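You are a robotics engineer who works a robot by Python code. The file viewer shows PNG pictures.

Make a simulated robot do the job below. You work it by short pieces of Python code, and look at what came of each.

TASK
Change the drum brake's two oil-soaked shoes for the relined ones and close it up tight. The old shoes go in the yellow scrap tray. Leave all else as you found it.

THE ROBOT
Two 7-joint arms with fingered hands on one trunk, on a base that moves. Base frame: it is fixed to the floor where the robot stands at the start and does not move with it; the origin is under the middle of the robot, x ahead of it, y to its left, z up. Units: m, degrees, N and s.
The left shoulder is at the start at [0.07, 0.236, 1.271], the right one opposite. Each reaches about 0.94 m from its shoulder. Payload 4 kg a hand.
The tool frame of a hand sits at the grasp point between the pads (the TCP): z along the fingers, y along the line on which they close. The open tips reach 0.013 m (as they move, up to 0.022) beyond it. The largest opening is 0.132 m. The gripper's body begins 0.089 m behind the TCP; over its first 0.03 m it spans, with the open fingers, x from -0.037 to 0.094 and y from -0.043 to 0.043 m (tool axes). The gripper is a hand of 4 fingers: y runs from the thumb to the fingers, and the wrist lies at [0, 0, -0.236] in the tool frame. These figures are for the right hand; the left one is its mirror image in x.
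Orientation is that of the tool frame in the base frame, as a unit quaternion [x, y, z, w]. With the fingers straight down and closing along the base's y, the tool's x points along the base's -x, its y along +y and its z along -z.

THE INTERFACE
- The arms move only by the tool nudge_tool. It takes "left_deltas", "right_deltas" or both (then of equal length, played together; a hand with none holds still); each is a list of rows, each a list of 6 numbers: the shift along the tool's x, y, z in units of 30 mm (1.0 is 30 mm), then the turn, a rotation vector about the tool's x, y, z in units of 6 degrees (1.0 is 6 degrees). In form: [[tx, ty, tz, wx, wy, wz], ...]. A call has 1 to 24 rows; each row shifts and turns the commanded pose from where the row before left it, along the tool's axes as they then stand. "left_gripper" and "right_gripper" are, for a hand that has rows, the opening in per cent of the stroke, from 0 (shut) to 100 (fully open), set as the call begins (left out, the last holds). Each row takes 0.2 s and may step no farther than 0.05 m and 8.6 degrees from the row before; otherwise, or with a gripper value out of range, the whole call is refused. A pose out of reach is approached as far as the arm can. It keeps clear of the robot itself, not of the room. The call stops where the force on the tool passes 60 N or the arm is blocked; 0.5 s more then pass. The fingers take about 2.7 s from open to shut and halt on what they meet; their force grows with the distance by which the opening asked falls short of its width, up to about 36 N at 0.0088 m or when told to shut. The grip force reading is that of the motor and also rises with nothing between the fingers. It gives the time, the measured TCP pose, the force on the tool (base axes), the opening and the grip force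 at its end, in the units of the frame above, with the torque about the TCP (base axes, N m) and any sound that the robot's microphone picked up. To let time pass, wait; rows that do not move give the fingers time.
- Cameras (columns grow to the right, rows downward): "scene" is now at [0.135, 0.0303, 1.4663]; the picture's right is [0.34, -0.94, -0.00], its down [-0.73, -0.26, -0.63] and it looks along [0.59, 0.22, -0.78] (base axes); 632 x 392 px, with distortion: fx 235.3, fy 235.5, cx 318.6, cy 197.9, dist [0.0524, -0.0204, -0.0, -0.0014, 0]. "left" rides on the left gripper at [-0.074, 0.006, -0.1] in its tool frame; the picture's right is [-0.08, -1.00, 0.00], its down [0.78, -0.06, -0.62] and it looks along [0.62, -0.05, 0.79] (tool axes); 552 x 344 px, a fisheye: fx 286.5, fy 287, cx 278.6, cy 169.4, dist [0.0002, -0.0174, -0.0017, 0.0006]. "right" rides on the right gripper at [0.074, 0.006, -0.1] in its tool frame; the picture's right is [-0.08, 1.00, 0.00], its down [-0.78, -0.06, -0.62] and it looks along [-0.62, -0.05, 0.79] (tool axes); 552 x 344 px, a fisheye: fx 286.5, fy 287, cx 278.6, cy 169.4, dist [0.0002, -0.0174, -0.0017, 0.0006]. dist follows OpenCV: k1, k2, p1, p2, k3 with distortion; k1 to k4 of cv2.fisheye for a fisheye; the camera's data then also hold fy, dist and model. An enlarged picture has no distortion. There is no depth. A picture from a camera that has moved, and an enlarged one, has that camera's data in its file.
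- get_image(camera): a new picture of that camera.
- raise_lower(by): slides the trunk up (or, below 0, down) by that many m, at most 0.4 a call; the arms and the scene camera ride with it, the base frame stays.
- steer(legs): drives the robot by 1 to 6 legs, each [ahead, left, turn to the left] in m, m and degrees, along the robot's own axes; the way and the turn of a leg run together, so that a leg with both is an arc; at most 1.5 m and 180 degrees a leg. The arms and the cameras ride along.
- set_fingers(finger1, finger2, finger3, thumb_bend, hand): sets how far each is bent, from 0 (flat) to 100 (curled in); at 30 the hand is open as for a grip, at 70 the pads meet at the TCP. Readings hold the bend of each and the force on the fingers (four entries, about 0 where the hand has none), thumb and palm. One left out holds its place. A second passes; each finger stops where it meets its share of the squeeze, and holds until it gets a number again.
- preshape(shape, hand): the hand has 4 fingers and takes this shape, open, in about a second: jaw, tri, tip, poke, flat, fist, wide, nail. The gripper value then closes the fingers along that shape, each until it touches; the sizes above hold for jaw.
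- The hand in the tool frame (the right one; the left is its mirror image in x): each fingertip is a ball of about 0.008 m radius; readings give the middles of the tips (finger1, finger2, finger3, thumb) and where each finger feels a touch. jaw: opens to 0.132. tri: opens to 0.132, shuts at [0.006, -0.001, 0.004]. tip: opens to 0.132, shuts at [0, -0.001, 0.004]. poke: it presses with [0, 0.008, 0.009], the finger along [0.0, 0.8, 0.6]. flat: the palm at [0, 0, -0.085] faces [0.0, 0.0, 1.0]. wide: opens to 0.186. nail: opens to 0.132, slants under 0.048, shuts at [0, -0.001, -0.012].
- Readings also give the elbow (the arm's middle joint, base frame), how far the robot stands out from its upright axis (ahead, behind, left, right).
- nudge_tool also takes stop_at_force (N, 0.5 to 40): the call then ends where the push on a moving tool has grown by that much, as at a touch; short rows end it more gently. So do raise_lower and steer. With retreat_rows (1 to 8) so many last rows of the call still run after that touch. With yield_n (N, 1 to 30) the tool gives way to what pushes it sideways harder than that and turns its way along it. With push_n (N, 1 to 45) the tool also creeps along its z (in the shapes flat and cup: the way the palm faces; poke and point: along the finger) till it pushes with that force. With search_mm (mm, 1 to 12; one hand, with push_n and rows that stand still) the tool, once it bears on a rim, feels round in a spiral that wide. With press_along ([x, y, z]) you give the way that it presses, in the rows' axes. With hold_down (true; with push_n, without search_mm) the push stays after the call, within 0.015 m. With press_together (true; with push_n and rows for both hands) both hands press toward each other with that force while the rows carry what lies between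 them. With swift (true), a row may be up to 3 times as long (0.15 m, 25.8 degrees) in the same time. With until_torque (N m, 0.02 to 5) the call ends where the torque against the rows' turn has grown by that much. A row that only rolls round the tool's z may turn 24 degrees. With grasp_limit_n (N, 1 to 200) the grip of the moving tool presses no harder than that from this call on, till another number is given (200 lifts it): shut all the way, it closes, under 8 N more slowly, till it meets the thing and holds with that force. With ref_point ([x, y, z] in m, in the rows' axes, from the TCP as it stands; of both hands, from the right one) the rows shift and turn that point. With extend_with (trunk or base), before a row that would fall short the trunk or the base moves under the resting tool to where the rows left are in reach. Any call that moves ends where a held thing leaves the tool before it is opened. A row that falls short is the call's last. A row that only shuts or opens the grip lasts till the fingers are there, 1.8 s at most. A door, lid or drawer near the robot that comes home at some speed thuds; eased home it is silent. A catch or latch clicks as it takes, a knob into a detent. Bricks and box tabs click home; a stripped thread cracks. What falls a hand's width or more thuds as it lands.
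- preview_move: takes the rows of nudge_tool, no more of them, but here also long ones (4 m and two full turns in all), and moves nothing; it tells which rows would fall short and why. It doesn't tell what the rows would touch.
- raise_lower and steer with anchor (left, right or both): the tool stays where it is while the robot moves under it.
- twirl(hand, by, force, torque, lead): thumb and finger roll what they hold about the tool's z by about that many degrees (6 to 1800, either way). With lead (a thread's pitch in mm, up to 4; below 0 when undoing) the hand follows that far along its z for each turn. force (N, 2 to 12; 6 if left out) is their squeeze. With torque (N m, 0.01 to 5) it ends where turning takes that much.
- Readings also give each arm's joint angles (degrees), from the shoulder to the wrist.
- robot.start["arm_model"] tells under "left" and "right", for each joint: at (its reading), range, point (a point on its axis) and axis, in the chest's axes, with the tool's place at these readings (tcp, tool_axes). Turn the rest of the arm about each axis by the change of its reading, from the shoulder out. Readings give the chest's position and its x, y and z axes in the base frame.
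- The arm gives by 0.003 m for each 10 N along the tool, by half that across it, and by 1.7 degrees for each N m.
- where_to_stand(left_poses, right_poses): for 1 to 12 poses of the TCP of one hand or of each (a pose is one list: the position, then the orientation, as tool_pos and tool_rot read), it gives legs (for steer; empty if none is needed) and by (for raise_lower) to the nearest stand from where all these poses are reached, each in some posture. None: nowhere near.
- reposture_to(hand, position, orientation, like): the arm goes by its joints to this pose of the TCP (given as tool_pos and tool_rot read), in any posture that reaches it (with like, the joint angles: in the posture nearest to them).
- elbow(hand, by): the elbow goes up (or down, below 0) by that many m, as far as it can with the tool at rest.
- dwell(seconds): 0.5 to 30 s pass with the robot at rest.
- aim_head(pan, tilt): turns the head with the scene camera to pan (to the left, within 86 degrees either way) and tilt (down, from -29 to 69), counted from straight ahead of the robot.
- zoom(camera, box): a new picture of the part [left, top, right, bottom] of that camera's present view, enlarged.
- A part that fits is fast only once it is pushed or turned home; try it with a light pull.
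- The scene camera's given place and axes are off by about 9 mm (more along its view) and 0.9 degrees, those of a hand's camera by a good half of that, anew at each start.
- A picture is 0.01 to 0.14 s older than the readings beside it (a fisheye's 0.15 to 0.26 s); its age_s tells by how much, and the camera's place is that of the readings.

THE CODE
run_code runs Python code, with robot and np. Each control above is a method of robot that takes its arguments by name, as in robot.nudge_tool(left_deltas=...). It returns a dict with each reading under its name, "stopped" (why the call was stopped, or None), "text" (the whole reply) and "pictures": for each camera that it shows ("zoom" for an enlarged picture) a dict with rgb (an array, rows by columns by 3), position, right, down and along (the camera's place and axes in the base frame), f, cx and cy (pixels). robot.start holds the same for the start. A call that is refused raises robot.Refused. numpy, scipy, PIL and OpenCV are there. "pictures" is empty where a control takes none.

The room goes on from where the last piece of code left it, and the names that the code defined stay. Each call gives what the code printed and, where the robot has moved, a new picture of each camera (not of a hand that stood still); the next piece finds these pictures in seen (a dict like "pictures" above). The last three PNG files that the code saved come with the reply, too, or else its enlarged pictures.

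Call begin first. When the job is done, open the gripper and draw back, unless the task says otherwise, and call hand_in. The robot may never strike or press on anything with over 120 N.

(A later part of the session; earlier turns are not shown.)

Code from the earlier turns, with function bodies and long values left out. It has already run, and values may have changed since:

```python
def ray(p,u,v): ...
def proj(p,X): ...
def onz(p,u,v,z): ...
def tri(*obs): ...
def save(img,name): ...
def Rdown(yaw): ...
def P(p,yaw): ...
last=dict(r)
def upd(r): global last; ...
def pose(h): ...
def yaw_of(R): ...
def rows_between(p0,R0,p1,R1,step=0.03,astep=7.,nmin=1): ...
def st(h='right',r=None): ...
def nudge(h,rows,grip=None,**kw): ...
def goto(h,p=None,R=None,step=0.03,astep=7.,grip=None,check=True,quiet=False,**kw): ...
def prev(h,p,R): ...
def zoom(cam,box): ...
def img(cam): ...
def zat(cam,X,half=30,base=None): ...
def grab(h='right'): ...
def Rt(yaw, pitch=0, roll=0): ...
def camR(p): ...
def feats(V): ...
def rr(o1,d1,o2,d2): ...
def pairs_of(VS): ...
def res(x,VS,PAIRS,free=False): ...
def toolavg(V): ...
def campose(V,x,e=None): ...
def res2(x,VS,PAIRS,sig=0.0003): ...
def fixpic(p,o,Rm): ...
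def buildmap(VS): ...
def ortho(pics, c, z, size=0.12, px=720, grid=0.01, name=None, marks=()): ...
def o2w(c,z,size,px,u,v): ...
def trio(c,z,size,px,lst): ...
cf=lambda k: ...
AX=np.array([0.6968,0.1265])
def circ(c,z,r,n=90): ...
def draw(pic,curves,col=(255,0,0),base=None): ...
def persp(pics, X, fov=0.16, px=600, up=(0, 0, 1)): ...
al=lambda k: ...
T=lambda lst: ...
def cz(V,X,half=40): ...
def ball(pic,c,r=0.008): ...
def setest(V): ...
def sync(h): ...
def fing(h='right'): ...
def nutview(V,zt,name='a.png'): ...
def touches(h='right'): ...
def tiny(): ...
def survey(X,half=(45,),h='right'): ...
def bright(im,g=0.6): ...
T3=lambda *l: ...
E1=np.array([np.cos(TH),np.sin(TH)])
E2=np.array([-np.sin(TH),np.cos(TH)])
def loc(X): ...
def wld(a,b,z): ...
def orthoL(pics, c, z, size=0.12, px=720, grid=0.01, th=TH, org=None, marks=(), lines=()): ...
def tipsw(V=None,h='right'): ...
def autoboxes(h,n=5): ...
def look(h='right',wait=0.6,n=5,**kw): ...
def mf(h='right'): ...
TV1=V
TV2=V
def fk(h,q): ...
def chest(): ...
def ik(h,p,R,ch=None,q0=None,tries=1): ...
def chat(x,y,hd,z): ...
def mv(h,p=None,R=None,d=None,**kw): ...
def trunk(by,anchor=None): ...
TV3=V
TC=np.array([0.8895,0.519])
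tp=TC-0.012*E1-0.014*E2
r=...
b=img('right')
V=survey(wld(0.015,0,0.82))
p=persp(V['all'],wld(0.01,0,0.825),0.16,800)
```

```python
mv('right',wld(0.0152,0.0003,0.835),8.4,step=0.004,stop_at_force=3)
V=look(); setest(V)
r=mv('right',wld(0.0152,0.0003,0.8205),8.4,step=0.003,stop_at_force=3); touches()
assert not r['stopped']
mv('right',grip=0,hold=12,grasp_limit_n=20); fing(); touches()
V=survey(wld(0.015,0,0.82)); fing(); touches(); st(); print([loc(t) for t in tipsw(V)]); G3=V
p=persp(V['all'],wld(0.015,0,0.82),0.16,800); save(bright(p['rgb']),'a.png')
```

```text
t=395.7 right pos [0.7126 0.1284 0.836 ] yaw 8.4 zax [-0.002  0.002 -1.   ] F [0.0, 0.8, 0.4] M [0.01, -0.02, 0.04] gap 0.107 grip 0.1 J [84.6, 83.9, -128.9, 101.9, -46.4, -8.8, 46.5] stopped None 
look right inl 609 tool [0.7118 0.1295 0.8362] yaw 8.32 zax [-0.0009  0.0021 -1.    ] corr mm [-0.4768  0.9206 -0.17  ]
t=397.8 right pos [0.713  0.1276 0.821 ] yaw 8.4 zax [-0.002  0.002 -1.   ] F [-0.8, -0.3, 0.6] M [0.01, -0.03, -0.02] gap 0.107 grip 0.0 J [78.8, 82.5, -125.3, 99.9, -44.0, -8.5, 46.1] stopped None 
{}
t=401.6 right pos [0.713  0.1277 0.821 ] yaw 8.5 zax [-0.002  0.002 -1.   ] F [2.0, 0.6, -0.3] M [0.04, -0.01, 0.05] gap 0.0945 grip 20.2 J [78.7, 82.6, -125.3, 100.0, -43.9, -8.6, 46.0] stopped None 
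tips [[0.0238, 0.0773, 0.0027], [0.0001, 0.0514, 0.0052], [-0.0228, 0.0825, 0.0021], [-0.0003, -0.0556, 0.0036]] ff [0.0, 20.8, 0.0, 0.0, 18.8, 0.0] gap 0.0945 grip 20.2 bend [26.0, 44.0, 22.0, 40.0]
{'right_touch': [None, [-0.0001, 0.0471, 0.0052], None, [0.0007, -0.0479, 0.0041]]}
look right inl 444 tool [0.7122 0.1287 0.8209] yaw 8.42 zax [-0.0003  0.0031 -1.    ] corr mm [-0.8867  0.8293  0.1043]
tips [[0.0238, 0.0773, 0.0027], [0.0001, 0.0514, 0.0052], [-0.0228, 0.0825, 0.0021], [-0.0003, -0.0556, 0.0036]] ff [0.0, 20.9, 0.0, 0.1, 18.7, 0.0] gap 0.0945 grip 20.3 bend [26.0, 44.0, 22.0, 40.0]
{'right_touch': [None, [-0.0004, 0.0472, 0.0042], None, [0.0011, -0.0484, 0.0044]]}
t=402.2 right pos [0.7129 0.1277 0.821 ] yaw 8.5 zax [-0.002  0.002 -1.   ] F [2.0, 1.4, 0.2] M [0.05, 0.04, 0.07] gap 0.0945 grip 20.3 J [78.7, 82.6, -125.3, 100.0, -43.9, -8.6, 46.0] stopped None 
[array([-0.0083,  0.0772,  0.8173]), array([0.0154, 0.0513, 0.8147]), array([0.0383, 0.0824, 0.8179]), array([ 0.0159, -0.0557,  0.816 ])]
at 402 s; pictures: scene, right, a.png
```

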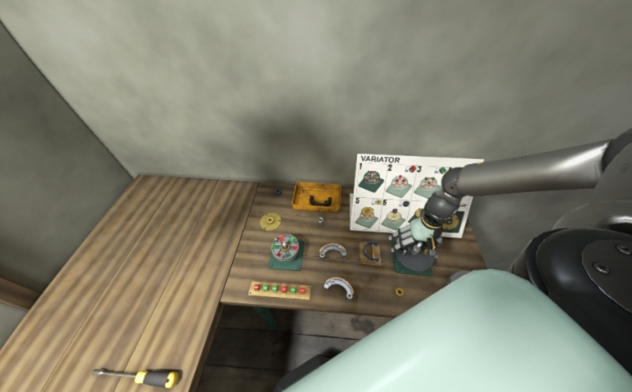

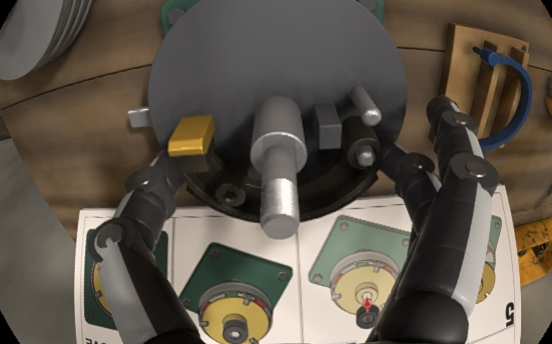

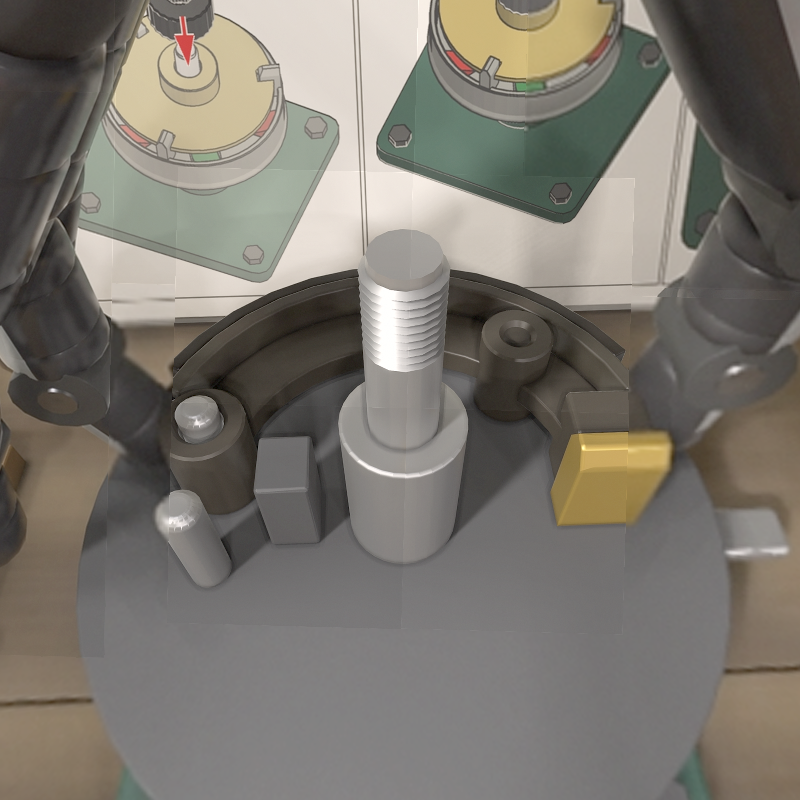

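```python
mv('right',d=[0.0005,0.0003,0],quiet=True)
for k in range(6):
    r=mv('right',d=[0,0,0.005],step=0.002,hold=3,quiet=True); print(k,r['right_tool_pos'],mf(),r['right_moment'],r['right_finger_gap'],r.get('sound'),r['stopped'])
    if abs(mf()).max()>6 or r['stopped']: break
fing(); touches()
V=survey(wld(0.015,0,0.835)); G4=V
p=persp(V['all'],wld(0.015,0,0.835),0.16,800); save(bright(p['rgb']),'a.png')
```

```text
0 [0.714, 0.1272, 0.8246] [ 0.63  0.22 -1.04] [0.01, 0.03, 0.02] 0.0948 None None
1 [0.7134, 0.1269, 0.8287] [ 0.7   0.76 -1.15] [0.01, -0.02, -0.02] 0.095 None None
2 [0.7133, 0.1284, 0.8354] [ 1.88  1.55 -1.63] [0.0, 0.0, -0.01] 0.095 None None
3 [0.7144, 0.1296, 0.8403] [ 0.59  0.21 -0.89] [0.02, 0.01, 0.02] 0.0948 None None
4 [0.713, 0.1284, 0.8448] [-0.14  0.07 -0.39] [-0.01, 0.01, 0.01] 0.0948 None None
5 [0.7133, 0.128, 0.8508] [-0.09  0.44 -1.25] [-0.02, 0.01, -0.04] 0.0948 None None
tips [[0.0238, 0.0773, 0.0027], [0.0001, 0.0514, 0.0052], [-0.0228, 0.0825, 0.0021], [-0.0003, -0.0556, 0.0036]] ff [0.0, 21.2, 0.0, 0.1, 18.3, 0.0] gap 0.0948 grip 20.3 bend [26.0, 44.0, 22.0, 40.0]
{'right_touch': [None, [0.0015, 0.0473, 0.0047], None, [0.0011, -0.0476, 0.0038]]}
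look right inl 734 tool [0.7128 0.1284 0.8506] yaw 8.32 zax [-0.0018  0.002  -1.    ] corr mm [-0.7085 -0.3081 -0.4443]
at 411 s; pictures: scene, right, a.png
```

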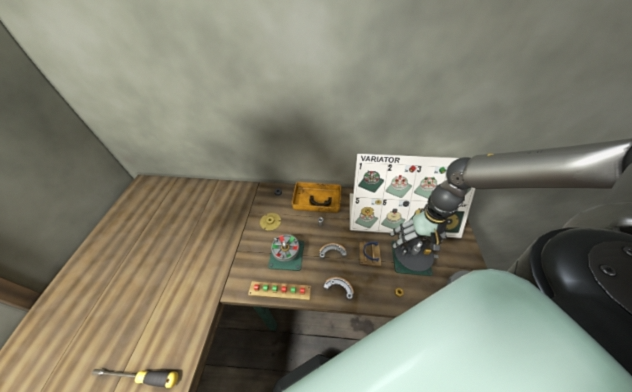

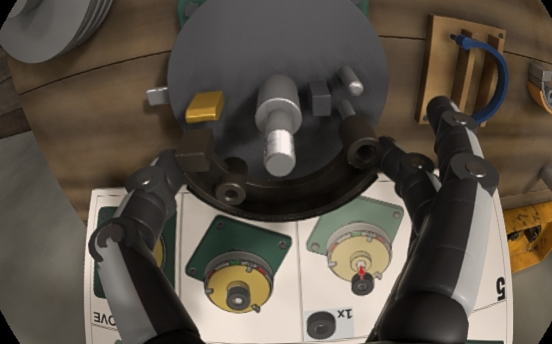

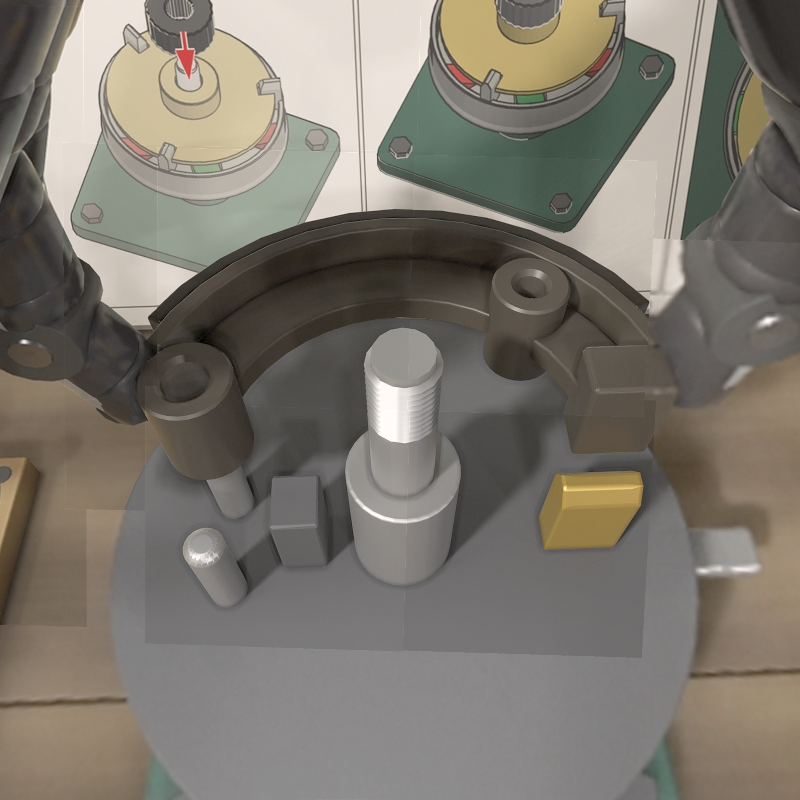

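```python
mv('right',d=[0,0,0.075],step=0.012)
mv('right',[0.72,0.46,0.93],8.4,step=0.025)
trunk(-0.17,'right')
mv('right',[0.82,0.50,0.89],8.4,step=0.02)
tp=TC+0.018*E1-0.014*E2
mv('right',[*tp,0.84],Rt(8,-8),step=0.015)
V=survey([*tp,0.78]); TV4=V
V['all'].insert(1,cz(V,[*TC,0.77],150)); V['all'].pop()
save(bright(np.hstack([orthoL(V['all'],[0,0],z,0.22,600,0.01,th=np.radians(8),org=TC) for z in (0.76,0.782)]),0.8),'a.png')
```

```text
t=412.7 right pos [0.7133 0.1267 0.9267] yaw 8.4 zax [-0.002  0.002 -1.   ] F [0.7, 0.4, -0.7] M [0.01, -0.01, 0.01] gap 0.0948 grip 19.8 J [87.5, 93.9, -112.8, 111.0, -65.9, -8.6, 47.1] stopped None 
t=416.7 right pos [0.7184 0.46   0.9292] yaw 8.8 zax [ 0.006 -0.002 -1.   ] F [-0.4, -0.4, -1.0] M [-0.01, 0.01, 0.01] gap 0.0948 grip 20.1 J [84.9, 42.4, -106.1, 89.6, -70.3, -4.0, 78.5] stopped None 
t=419.9 right pos [0.7186 0.4592 0.9301] yaw 8.7 zax [ 0.007 -0.008 -1.   ] F [-0.2, -0.3, -1.9] M [0.01, -0.01, 0.02] gap 0.0948 grip 19.9 J [106.2, 44.4, -106.1, 98.1, -84.1, 10.2, 84.0] stopped None 
chest [0.1318, 0.316, 1.202]
t=421.7 right pos [0.8199 0.5    0.8885] yaw 8.3 zax [-0.004  0.004 -1.   ] F [0.4, 0.1, -0.3] M [-0.02, -0.02, 0.0] gap 0.0948 grip 20.0 J [105.3, 30.8, -122.4, 67.3, -72.0, 21.5, 68.2] stopped None 
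t=423.6 right pos [0.9097 0.5085 0.8394] yaw 8.0 zax [ 0.132  0.023 -0.991] F [0.2, -1.2, -1.3] M [0.02, 0.05, 0.01] gap 0.0948 grip 19.9 J [96.4, 22.9, -127.7, 44.4, -63.2, 22.3, 59.5] stopped None 
look right inl 0 tool [0.9096 0.5088 0.8396] yaw 7.97 zax [ 0.1326  0.0216 -0.9909] corr mm [0. 0. 0.]
at 424 s; pictures: scene, right, left, a.png
```

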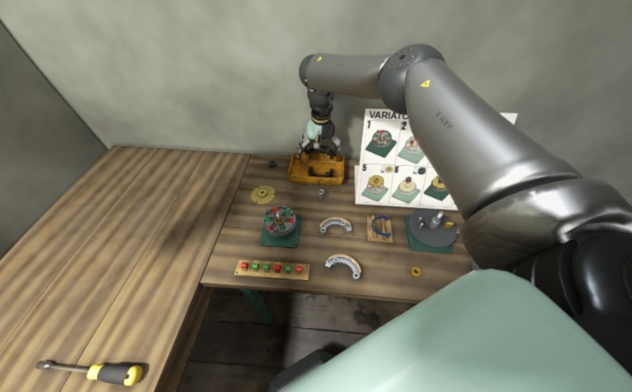

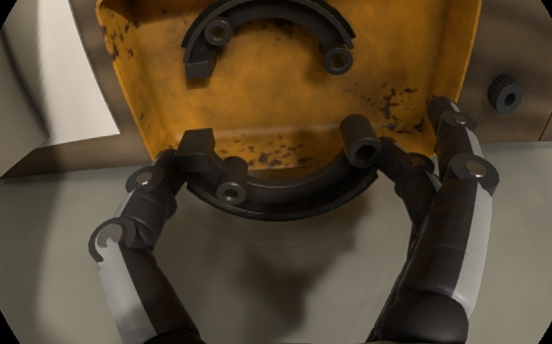

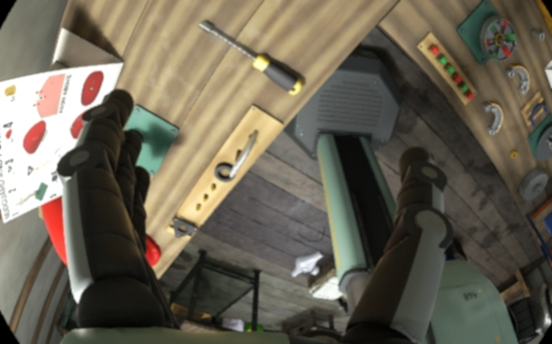

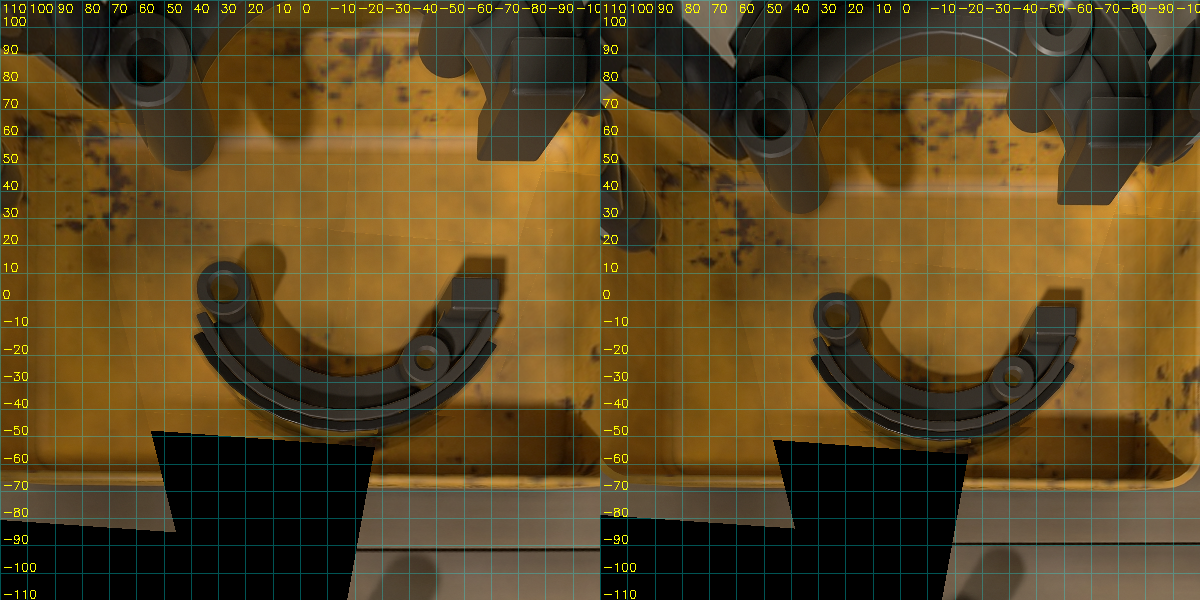

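```python
tp=TC+0.016*E1-0.013*E2
r=mv('right',[*tp,0.80],Rt(8,-7),step=0.004,stop_at_force=2.5); touches()
if not r['stopped']: r=mv('right',[*tp,0.775],Rt(8,-7),step=0.0015,stop_at_force=2); fing(); touches()
tiny()
```

```text
t=427.3 right pos [0.9064 0.5097 0.7973] yaw 7.9 zax [ 0.12   0.022 -0.992] F [-0.3, 1.0, -0.7] M [0.02, -0.02, 0.01] gap 0.0941 grip 20.5 J [89.9, 21.1, -123.7, 37.8, -62.9, 20.1, 56.1] stopped None 
{'right_touch': [None, [0.0009, 0.047, 0.0052], None, [0.0011, -0.048, 0.003]]}
t=430.3 right pos [0.9068 0.5078 0.7832] yaw 7.9 zax [ 0.119  0.022 -0.993] F [0.4, 0.1, 0.6] M [0.11, 0.0, -0.01] gap 0.0942 grip 20.2 J [88.0, 20.4, -123.8, 35.9, -61.6, 20.4, 55.9] stopped stopped in row 12 (right hand): the force on the tool changed by as much as was asked; the commanded pose now lies on the row's line, as far along as the tool got 
tips [[0.0238, 0.0773, 0.0027], [0.0, 0.0508, 0.0053], [-0.0233, 0.0782, 0.0034], [0.0003, -0.0552, 0.0024]] ff [0.1, 22.0, 0.0, 0.1, 18.5, 0.0] gap 0.0942 grip 20.2 bend [26.0, 44.0, 26.0, 41.0]
{'right_touch': [None, [-0.001, 0.0471, 0.0052], None, [0.0005, -0.0474, 0.0033]]}
at 430 s; pictures: scene, right
```

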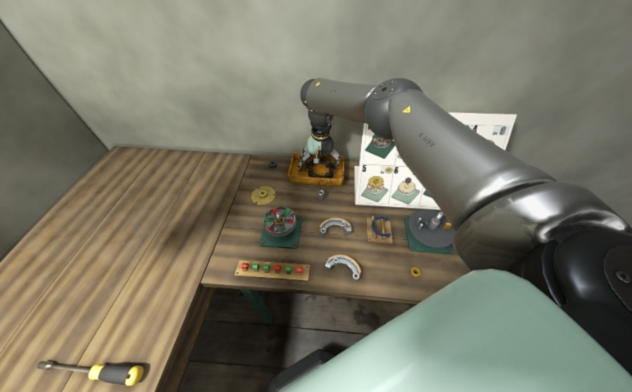

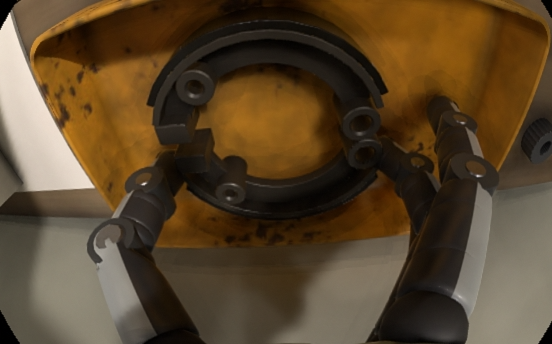

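```python
mv('right',grip=79,hold=8); fing(); touches()
mv('right',d=[-0.005,0,0.08],step=0.008,stop_at_force=4)
mv('right',[0.76,0.47,0.91],8.4,step=0.025)
upd(robot.dwell(seconds=0.5)); z=zat('right',[*TC,0.77],110); save(z['rgb'],'b.png')
trunk(0.10)
mv('right',[0.62,0.48,1.01],25)
targets=[([0.53,0.365,0.779],Rt(172)),([0.53,0.365,0.92],Rt(172)),([0.645,0.40,0.779],Rt(15)),(wld(-0.0155,0,0.92),Rt(8.4)),([0.56,0.17,0.77],Rt(8.4))]
for stand in [(0.139,0.2385,8,1.27),(0.139,0.2385,8,1.31)]:
    print(stand)
    for p,R in targets: print('  ',ik('right',p,R,chat(*stand),q0=[100,30,-120,100,-60,5,75-yaw_of(R)]))
```

```text
t=433.1 right pos [0.9063 0.5079 0.7826] yaw 7.9 zax [ 0.12   0.022 -0.992] F [0.0, -1.0, -1.2] M [-0.06, -0.02, -0.01] gap 0.1049 grip 0.1 J [88.0, 20.3, -123.9, 35.9, -61.6, 20.3, 55.9] stopped None 
tips [[0.0225, 0.1013, -0.0107], [-0.0002, 0.0605, 0.0063], [-0.023, 0.0966, -0.0082], [0.0, -0.0623, 0.0044]] ff [1.5, 0.0, 0.0, 0.0, 0.1, 0.0] gap 0.1049 grip 0.1 bend [3.0, 39.0, 5.0, 39.0]
{'right_touch': [[0.0205, 0.1108, -0.0093], None, None, None]}
t=436.9 right pos [0.9003 0.5083 0.8631] yaw 7.9 zax [ 0.12   0.022 -0.992] F [-0.4, 0.8, 0.1] M [0.03, 0.04, 0.0] gap 0.1049 grip 0.1 J [97.1, 25.1, -120.1, 46.2, -69.6, 17.4, 56.6] stopped None 
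t=439.3 right pos [0.7582 0.4715 0.9089] yaw 8.4 zax [ 0.002 -0.006 -1.   ] F [-0.3, -0.5, 0.6] M [-0.04, -0.01, -0.03] gap 0.1049 grip 0.1 J [109.4, 39.4, -118.5, 88.4, -74.8, 15.0, 79.1] stopped None 
t=441.6 right pos [0.7599 0.472  1.0088] yaw 8.4 zax [ 0.003 -0.008 -1.   ] F [-0.6, 0.2, 1.4] M [0.02, 0.01, 0.0] gap 0.1049 grip 0.0 J [109.9, 39.1, -119.5, 88.5, -74.1, 15.4, 79.3] stopped None 
chest [0.1323, 0.3168, 1.3069]
t=443.2 right pos [0.6207 0.4791 1.0108] yaw 25.3 zax [ 0.003  0.005 -1.   ] F [0.6, -0.5, -1.1] M [0.02, 0.01, 0.01] gap 0.1049 grip 0.1 J [113.3, 38.2, -117.7, 114.8, -70.6, 10.8, 89.1] stopped None 
(0.139, 0.2385, 8, 1.27)
   (0.0, 18, array([  82.,   -3., -114.,   89.,  -66.,   -7.,  -71.]))
   (0.0, 3, array([ 92.,   1., -99., 100., -81.,   1., -65.]))
   (0.0, 12, array([  81.,  -11., -114.,   57.,  -66.,    4.,   64.]))
   (0.0, 20, array([ 108.,   32., -123.,  103.,  -64.,   10.,   68.]))
   (0.0, 24, array([  86.,   26., -123.,  110.,  -58.,  -14.,   80.]))
(0.139, 0.2385, 8, 1.31)
   (0.0, 18, array([  78.,   -5., -118.,   84.,  -62.,   -9.,  -74.]))
   (0.0, 3, array([  86.,    0., -100.,   97.,  -81.,   -5.,  -67.]))
   (0.0, 10, array([  75.,  -13., -116.,   50.,  -64.,    3.,   60.]))
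   (0.0, 21, array([ 102.,   32., -122.,  100.,  -63.,    6.,   66.]))
   (0.0, 24, array([  81.,   25., -123.,  104.,  -56.,  -17.,   76.]))
at 443 s; pictures: scene, right, left, b.png
```

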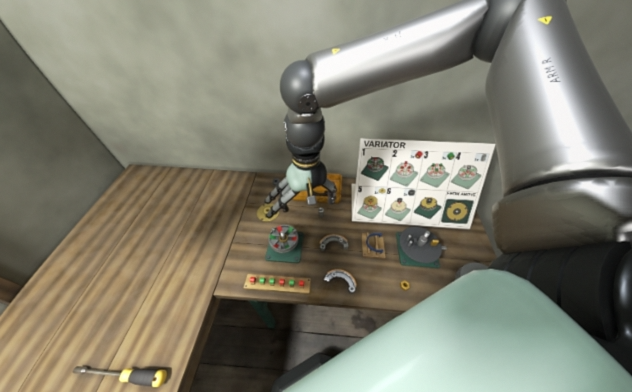

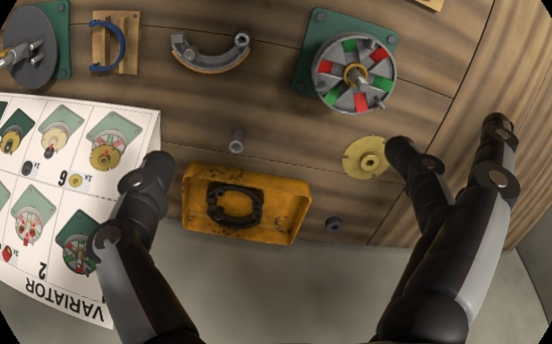

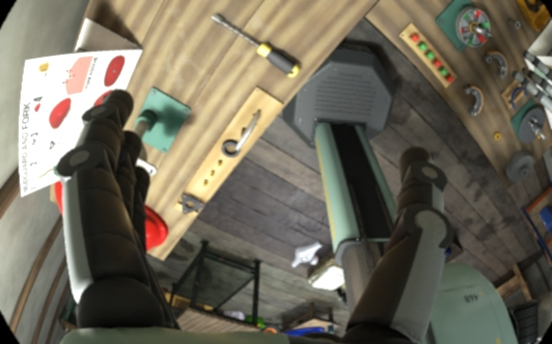

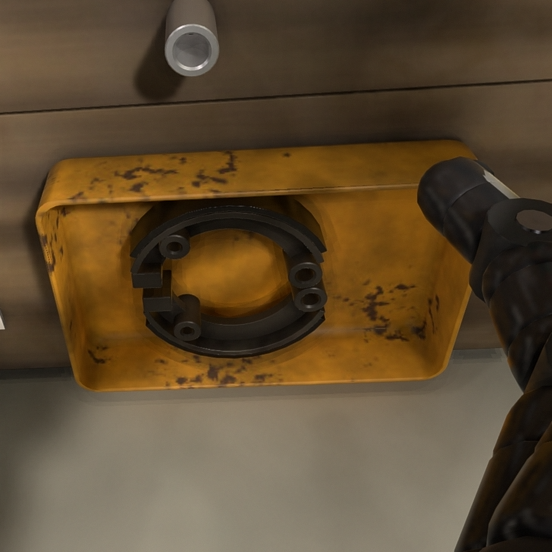

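```python
r=upd(robot.steer(legs=[[0,0,-28],[0,-0.05,0]])); print(r['robot x, y, heading'],r['stopped']); sync('right'); sync('left'); st()
upd(robot.aim_head(pan=-2,tilt=52))
mv('right',[0.62,0.39,0.89],Rt(12,15))
V=survey([0.655,0.40,0.78]); BV=V
save(bright(ortho(V['all'],[0.655,0.40],0.7795,0.12,960,0.005),0.9),'a.png')
```

```text
[0.1414, 0.263, 12.3] None
t=446.1 right pos [0.6524 0.1775 1.0098] yaw -2.9 zax [ 0.004  0.008 -1.   ] F [0.3, -0.6, 0.1] M [0.03, 0.01, 0.0] gap 0.1049 grip 0.0 J [113.3, 38.2, -117.7, 114.7, -70.6, 10.8, 89.0] stopped None 
t=450.4 right pos [0.6206 0.3919 0.8891] yaw 12.1 zax [-0.253 -0.059 -0.966] F [-0.1, -0.8, 0.2] M [0.0, -0.02, 0.0] gap 0.1049 grip 0.0 J [94.3, -2.8, -120.6, 70.7, -66.1, 28.1, 74.4] stopped None 
look right inl 144 tool [0.6208 0.3922 0.8895] yaw 11.96 zax [-0.2525 -0.0584 -0.9658] corr mm [0.451  1.0304 0.1854]
at 451 s; pictures: scene, right, left, a.png
```

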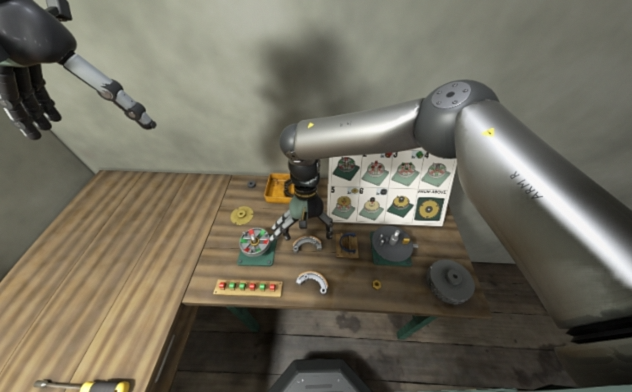

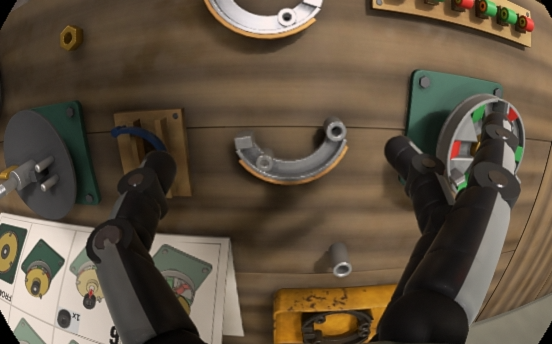

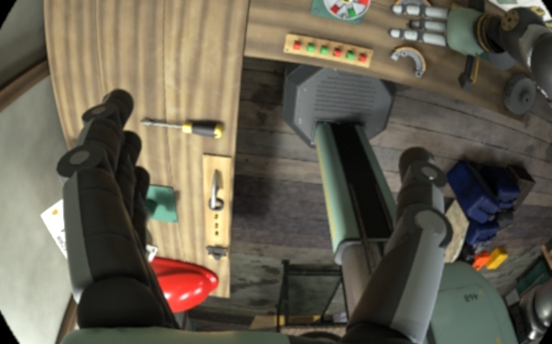

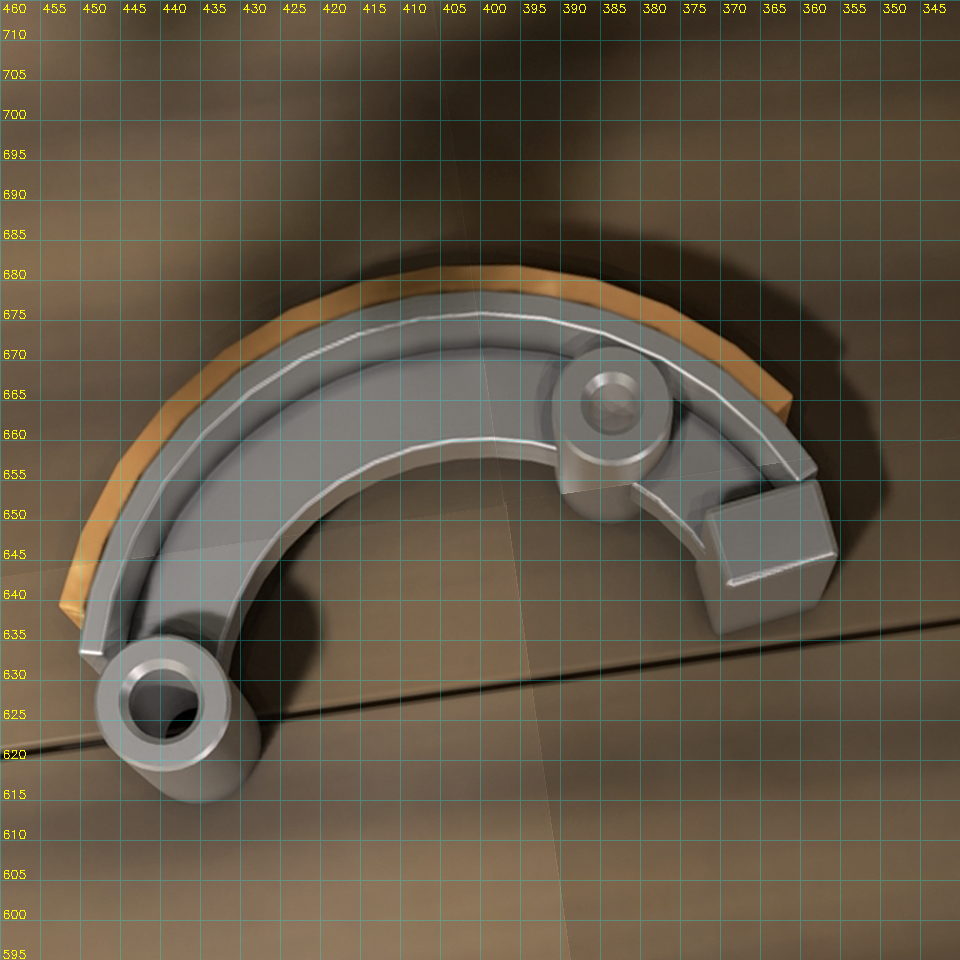

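```python
save(bright(np.vstack([np.hstack([ortho(v,[0.62,0.52],z,0.20,500,0.02) for v in (al(4),TV1['all'],TV2['all'])]) for z in (0.80,0.82)]),0.9),'a.png')
```

```text
at 451 s; pictures: a.png
```

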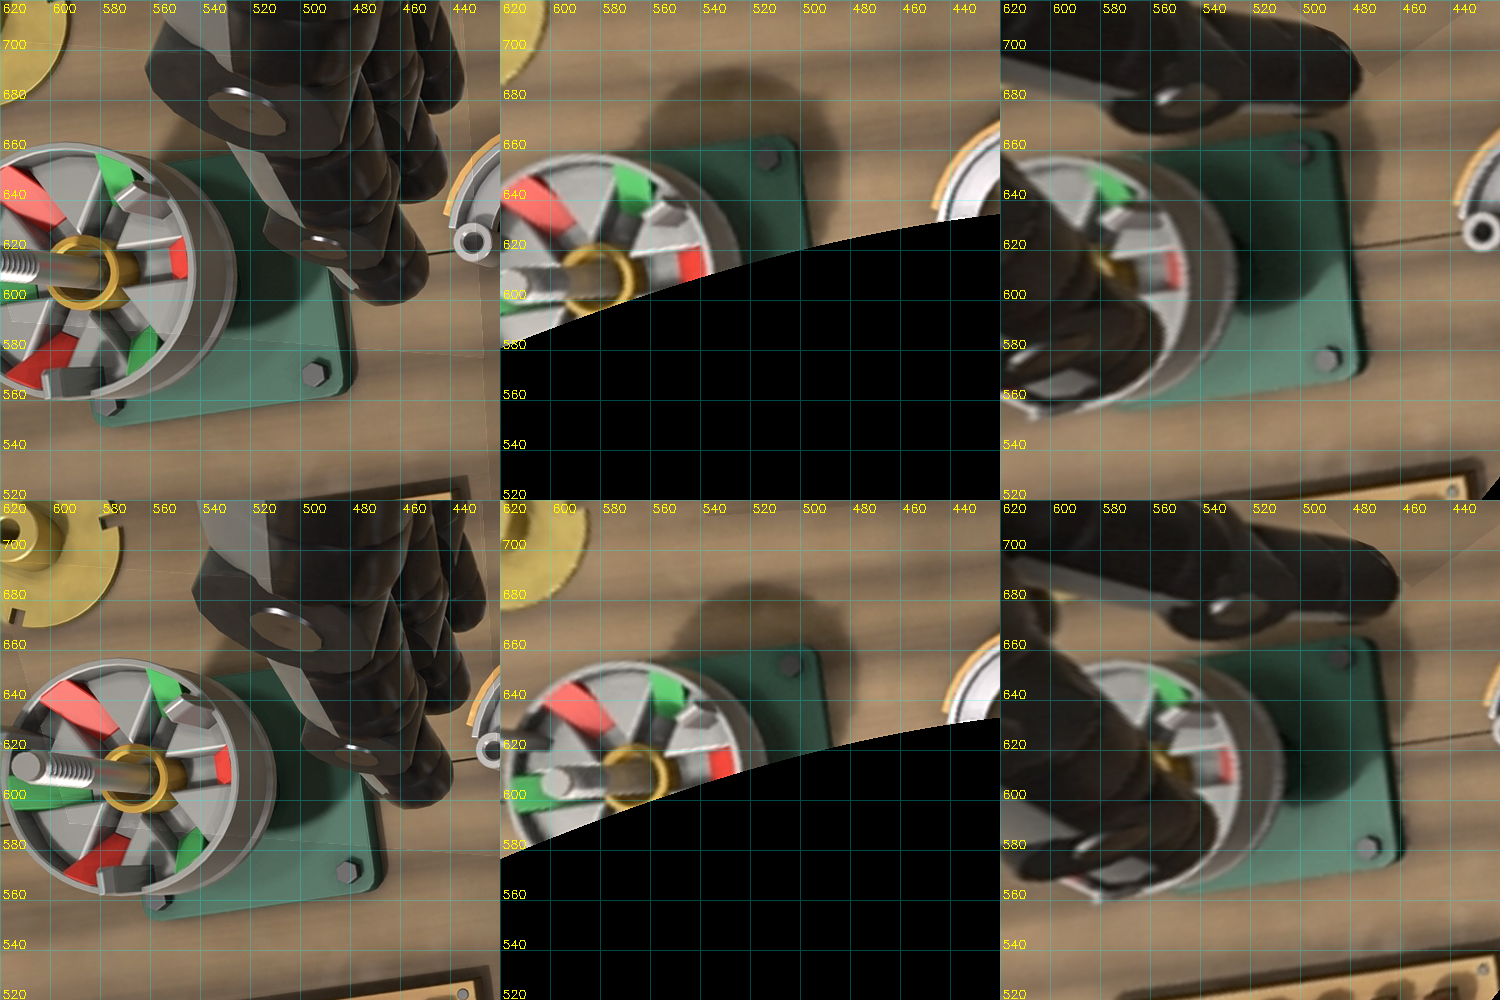

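```python
def rot2(t): t=np.radians(t); return np.array([[np.cos(t),-np.sin(t)],[np.sin(t),np.cos(t)]])
eyeB=np.array([0.62725,0.4396]); thB=16.15
gB=eyeB+rot2(thB)@np.array([0.0152-0.0103,0.0003-0.0386]); print(gB)
mv('right',[*gB,0.86],thB,grip=81,step=0.015)
V=look(); setest(V)
r=mv('right',[*gB,0.805],thB,step=0.005,stop_at_force=2.5); touches(); assert not r['stopped']
V=survey([*gB,0.775]); fing()
print([rot2(-thB)@(t[:2]-eyeB)+[0.0103,0.0386] for t in tipsw(V)])
p=persp(V['all'],[*gB,0.78],0.18,800); save(draw(p,[ball(p,t) for t in tipsw(V)]+[circ(eyeB,0.7795,0.0085)]),'a.png')
```

```text
[0.6426 0.4042]
t=452.1 right pos [0.6411 0.4026 0.8598] yaw 16.1 zax [ 0.002  0.    -1.   ] F [-0.1, -0.5, -0.6] M [-0.02, 0.01, 0.0] gap 0.1073 grip 0.0 J [93.5, -0.9, -121.4, 79.7, -59.4, 8.6, 78.2] stopped None 
look right inl 430 tool [0.6411 0.4025 0.8603] yaw 16.06 zax [-0.0008  0.0005 -1.    ] corr mm [-0.5995 -0.3761  0.3834]
t=455.6 right pos [0.6428 0.4052 0.8042] yaw 16.1 zax [ 0.  0. -1.] F [0.4, -0.5, -0.6] M [0.0, -0.04, 0.0] gap 0.1073 grip 0.1 J [87.1, -3.8, -124.6, 72.0, -56.0, 7.1, 75.0] stopped None 
{}
look right inl 153 tool [0.6438 0.4059 0.8043] yaw 16.03 zax [ 0.0003 -0.0004 -1.    ] corr mm [ 0.9035 -0.2276 -0.3208]
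tips [[0.0225, 0.1025, -0.0118], [-0.0002, 0.0614, 0.0054], [-0.0233, 0.1023, -0.0121], [0.0001, -0.0632, 0.0043]] ff [0.1, 0.0, 0.0, 0.0, 0.0, 0.0] gap 0.1073 grip 0.1 bend [1.0, 38.0, 1.0, 38.0]
[array([-0.0054,  0.1041]), array([0.0172, 0.063 ]), array([0.0404, 0.1038]), array([ 0.0166, -0.0616])]
at 456 s; pictures: scene, right, a.png
```

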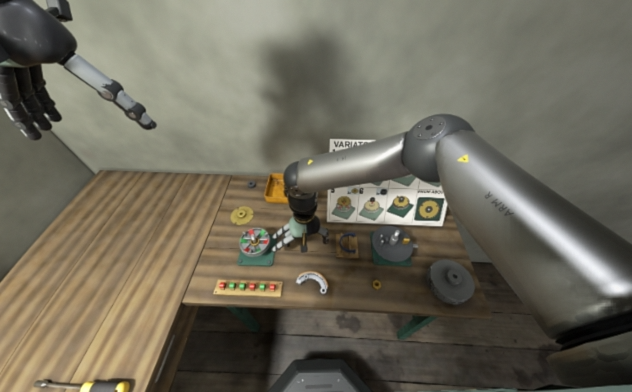

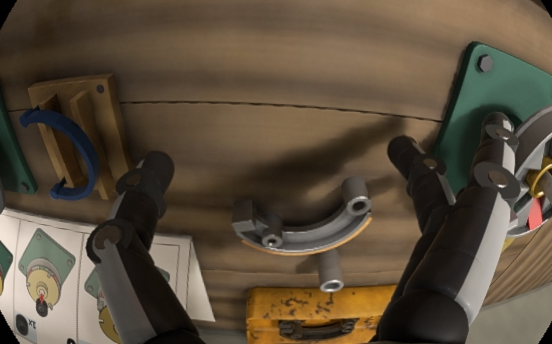

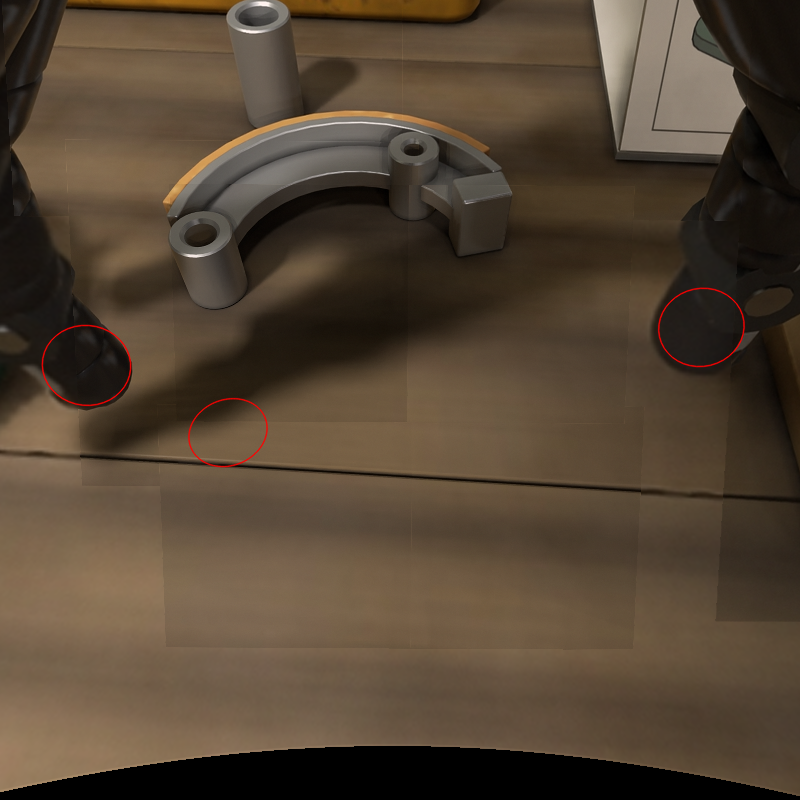

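```python
BV2=V
print(last['text'][-300:])
mv('right',[*gB,0.88],thB,step=0.015)
mv('right',[0.66,0.40,0.91],Rt(12,12))
V=survey([0.71,0.41,0.78]); BV3=V
save(bright(np.hstack([ortho(v['all'],[0.70,0.42],0.7795,0.2,700,0.01) for v in (BV2,BV3)]),0.9),'a.png')
z=zoom('scene',[190,140,490,320]); save(z['rgb'],'b.png')
```

```text
1.2729]
trunk travel left (down, up): [-0.786, 0.154]
robot x, y, heading: [0.1413, 0.2634, 12.4]
stands out: [0.568, 0.288, 0.501, 0.299]
chest position: [0.1447, 0.2682, 1.3061]
chest axes: [[0.9775, 0.2109, -0.0035], [-0.2109, 0.9775, -0.0014], [0.0031, 0.0021, 1.0]]
head pan, tilt: [-2.0, 52.1]
t=457.7 right pos [0.6416 0.4028 0.8801] yaw 16.6 zax [ 0.002 -0.002 -1.   ] F [0.4, 0.2, -0.2] M [0.01, 0.01, -0.01] gap 0.1073 grip 0.0 J [95.5, -0.3, -120.1, 81.1, -60.8, 9.6, 78.2] stopped None 
t=458.7 right pos [0.6585 0.401  0.9118] yaw 12.3 zax [-0.208 -0.038 -0.977] F [-0.8, 0.5, -0.4] M [0.0, 0.01, 0.01] gap 0.1073 grip 0.0 J [95.8, -4.5, -120.9, 64.1, -67.7, 29.8, 69.4] stopped None 
look right inl 330 tool [0.6601 0.4009 0.9102] yaw 12.26 zax [-0.2056 -0.0427 -0.9777] corr mm [ 0.8134  0.2578 -0.5005]
at 459 s; pictures: scene, right, a.png, b.png
```

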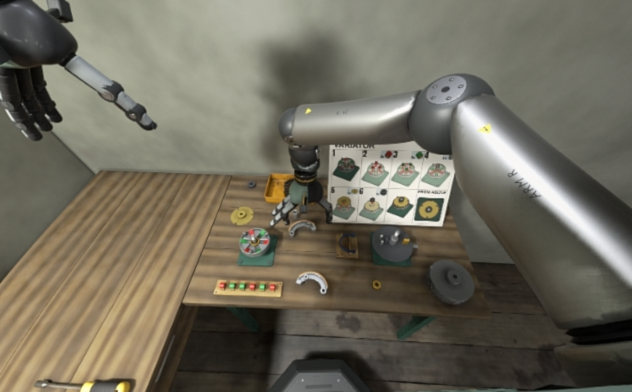

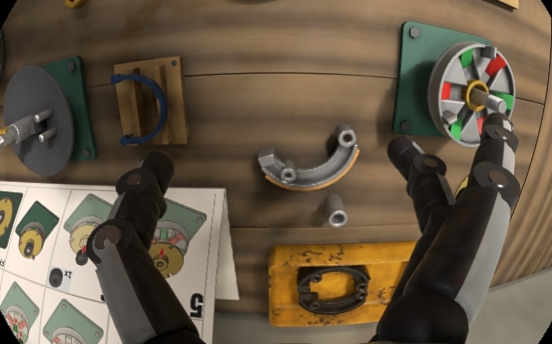

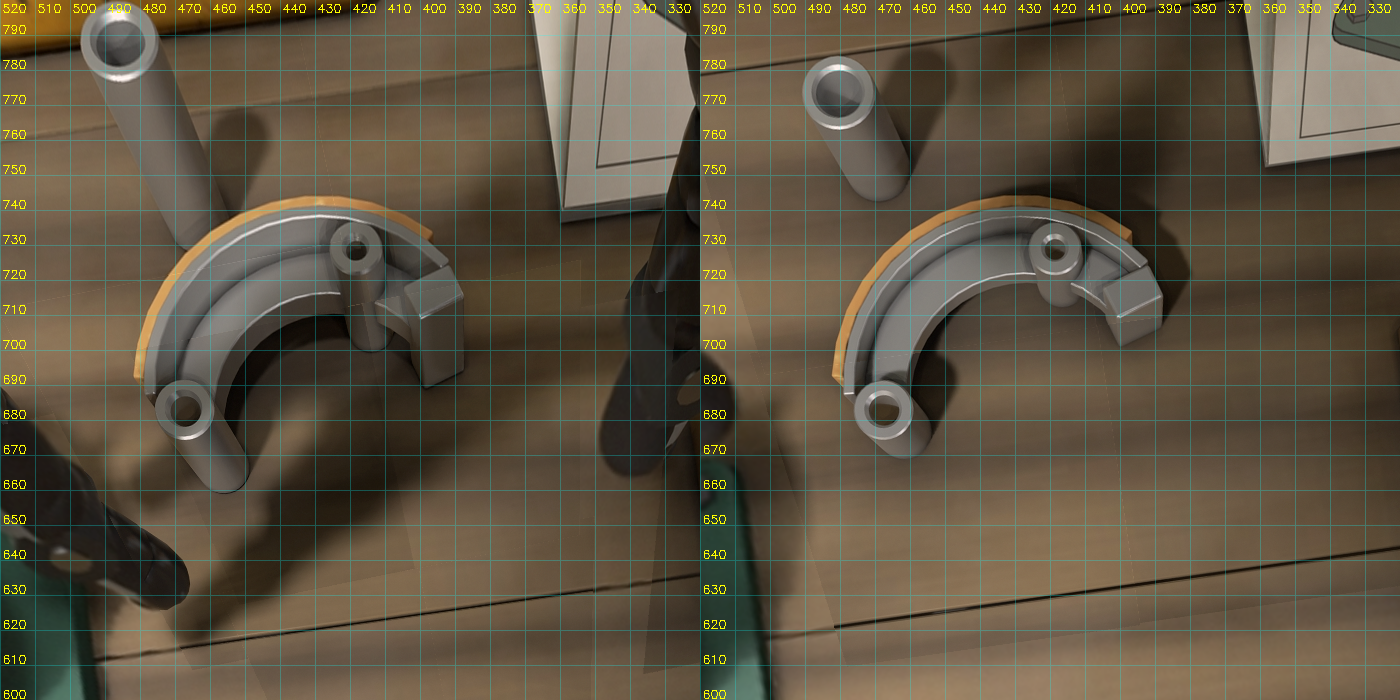

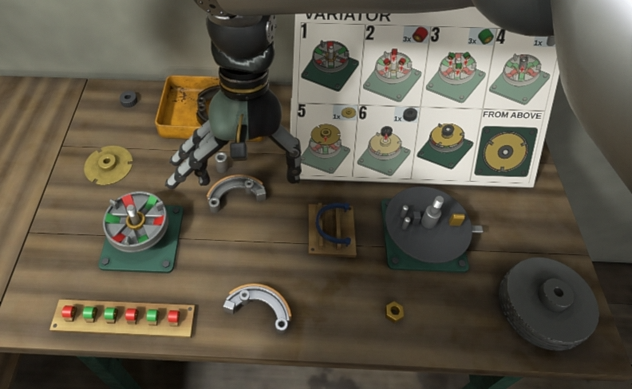

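```python
eyeB=np.array([0.6830,0.4674]); thB=25.6
gB=eyeB+rot2(thB)@np.array([0.0152-0.0103,-0.0005-0.0386]); print(gB)
print(ik('right',[*gB,0.779],Rt(thB)))
prev('right',[*gB,0.779],thB)
mv('right',[*gB,0.86],thB,grip=81,step=0.015)
V=look(); setest(V)
r=mv('right',[*gB,0.805],thB,step=0.004,stop_at_force=2); touches(); assert not r['stopped']
V=survey([*gB,0.775]); fing()
print([rot2(-thB)@(t[:2]-eyeB)+[0.0103,0.0386] for t in tipsw(V)],[np.linalg.norm(t[:2]-[0.609,0.571]) for t in tipsw(V)])
p=persp(V['all'],[*gB,0.78],0.18,800); save(draw(p,[ball(p,t) for t in tipsw(V)]+[circ(eyeB,0.7795,0.0085)]),'a.png')
```

```text
[0.7043 0.4343]
(0.0, 7, array([  73.,  -16., -115.,   29.,  -66.,    9.,   37.]))
every row is in reach
right fingertips at the last pose, as now bent (base frame): [[0.641, 0.514, 0.789], [0.679, 0.487, 0.772], [0.682, 0.534, 0.79], [0.733, 0.375, 0.774]]
t=460.9 right pos [0.7042 0.4339 0.8597] yaw 25.7 zax [ 0.007 -0.003 -1.   ] F [0.5, -0.6, 0.1] M [0.02, 0.02, -0.03] gap 0.1073 grip 0.0 J [91.9, -10.0, -127.2, 57.7, -57.9, 20.2, 59.6] stopped None 
look right inl 183 tool [0.7054 0.4333 0.8584] yaw 25.43 zax [ 0.0074 -0.0068 -0.9999] corr mm [ 1.2384 -0.4813 -2.0026]
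t=465.1 right pos [0.7026 0.4346 0.8067] yaw 25.5 zax [-0.009  0.004 -1.   ] F [0.3, -0.1, 0.2] M [-0.01, 0.02, -0.01] gap 0.1074 grip 0.0 J [82.4, -12.2, -124.3, 46.1, -60.1, 16.5, 51.5] stopped None 
{}
look right inl 186 tool [0.7037 0.4338 0.8063] yaw 25.41 zax [-0.0076 -0.0012 -1.    ] corr mm [ 1.2812  0.2503 -0.9058]
tips [[0.0225, 0.1025, -0.0118], [-0.0002, 0.0614, 0.0054], [-0.0233, 0.1023, -0.0121], [0.0001, -0.0632, 0.0043]] ff [0.0, 0.1, 0.0, 0.1, 0.1, 0.0] gap 0.1074 grip 0.0 bend [1.0, 38.0, 1.0, 38.0]
[array([-0.0076,  0.1019]), array([0.0148, 0.0607]), array([0.0382, 0.1015]), array([ 0.0141, -0.0639])] [np.float64(0.06225574965884316), np.float64(0.10660350993671543), np.float64(0.07992476787072138), np.float64(0.22931539844809612)]
at 466 s; pictures: scene, right, a.png
```

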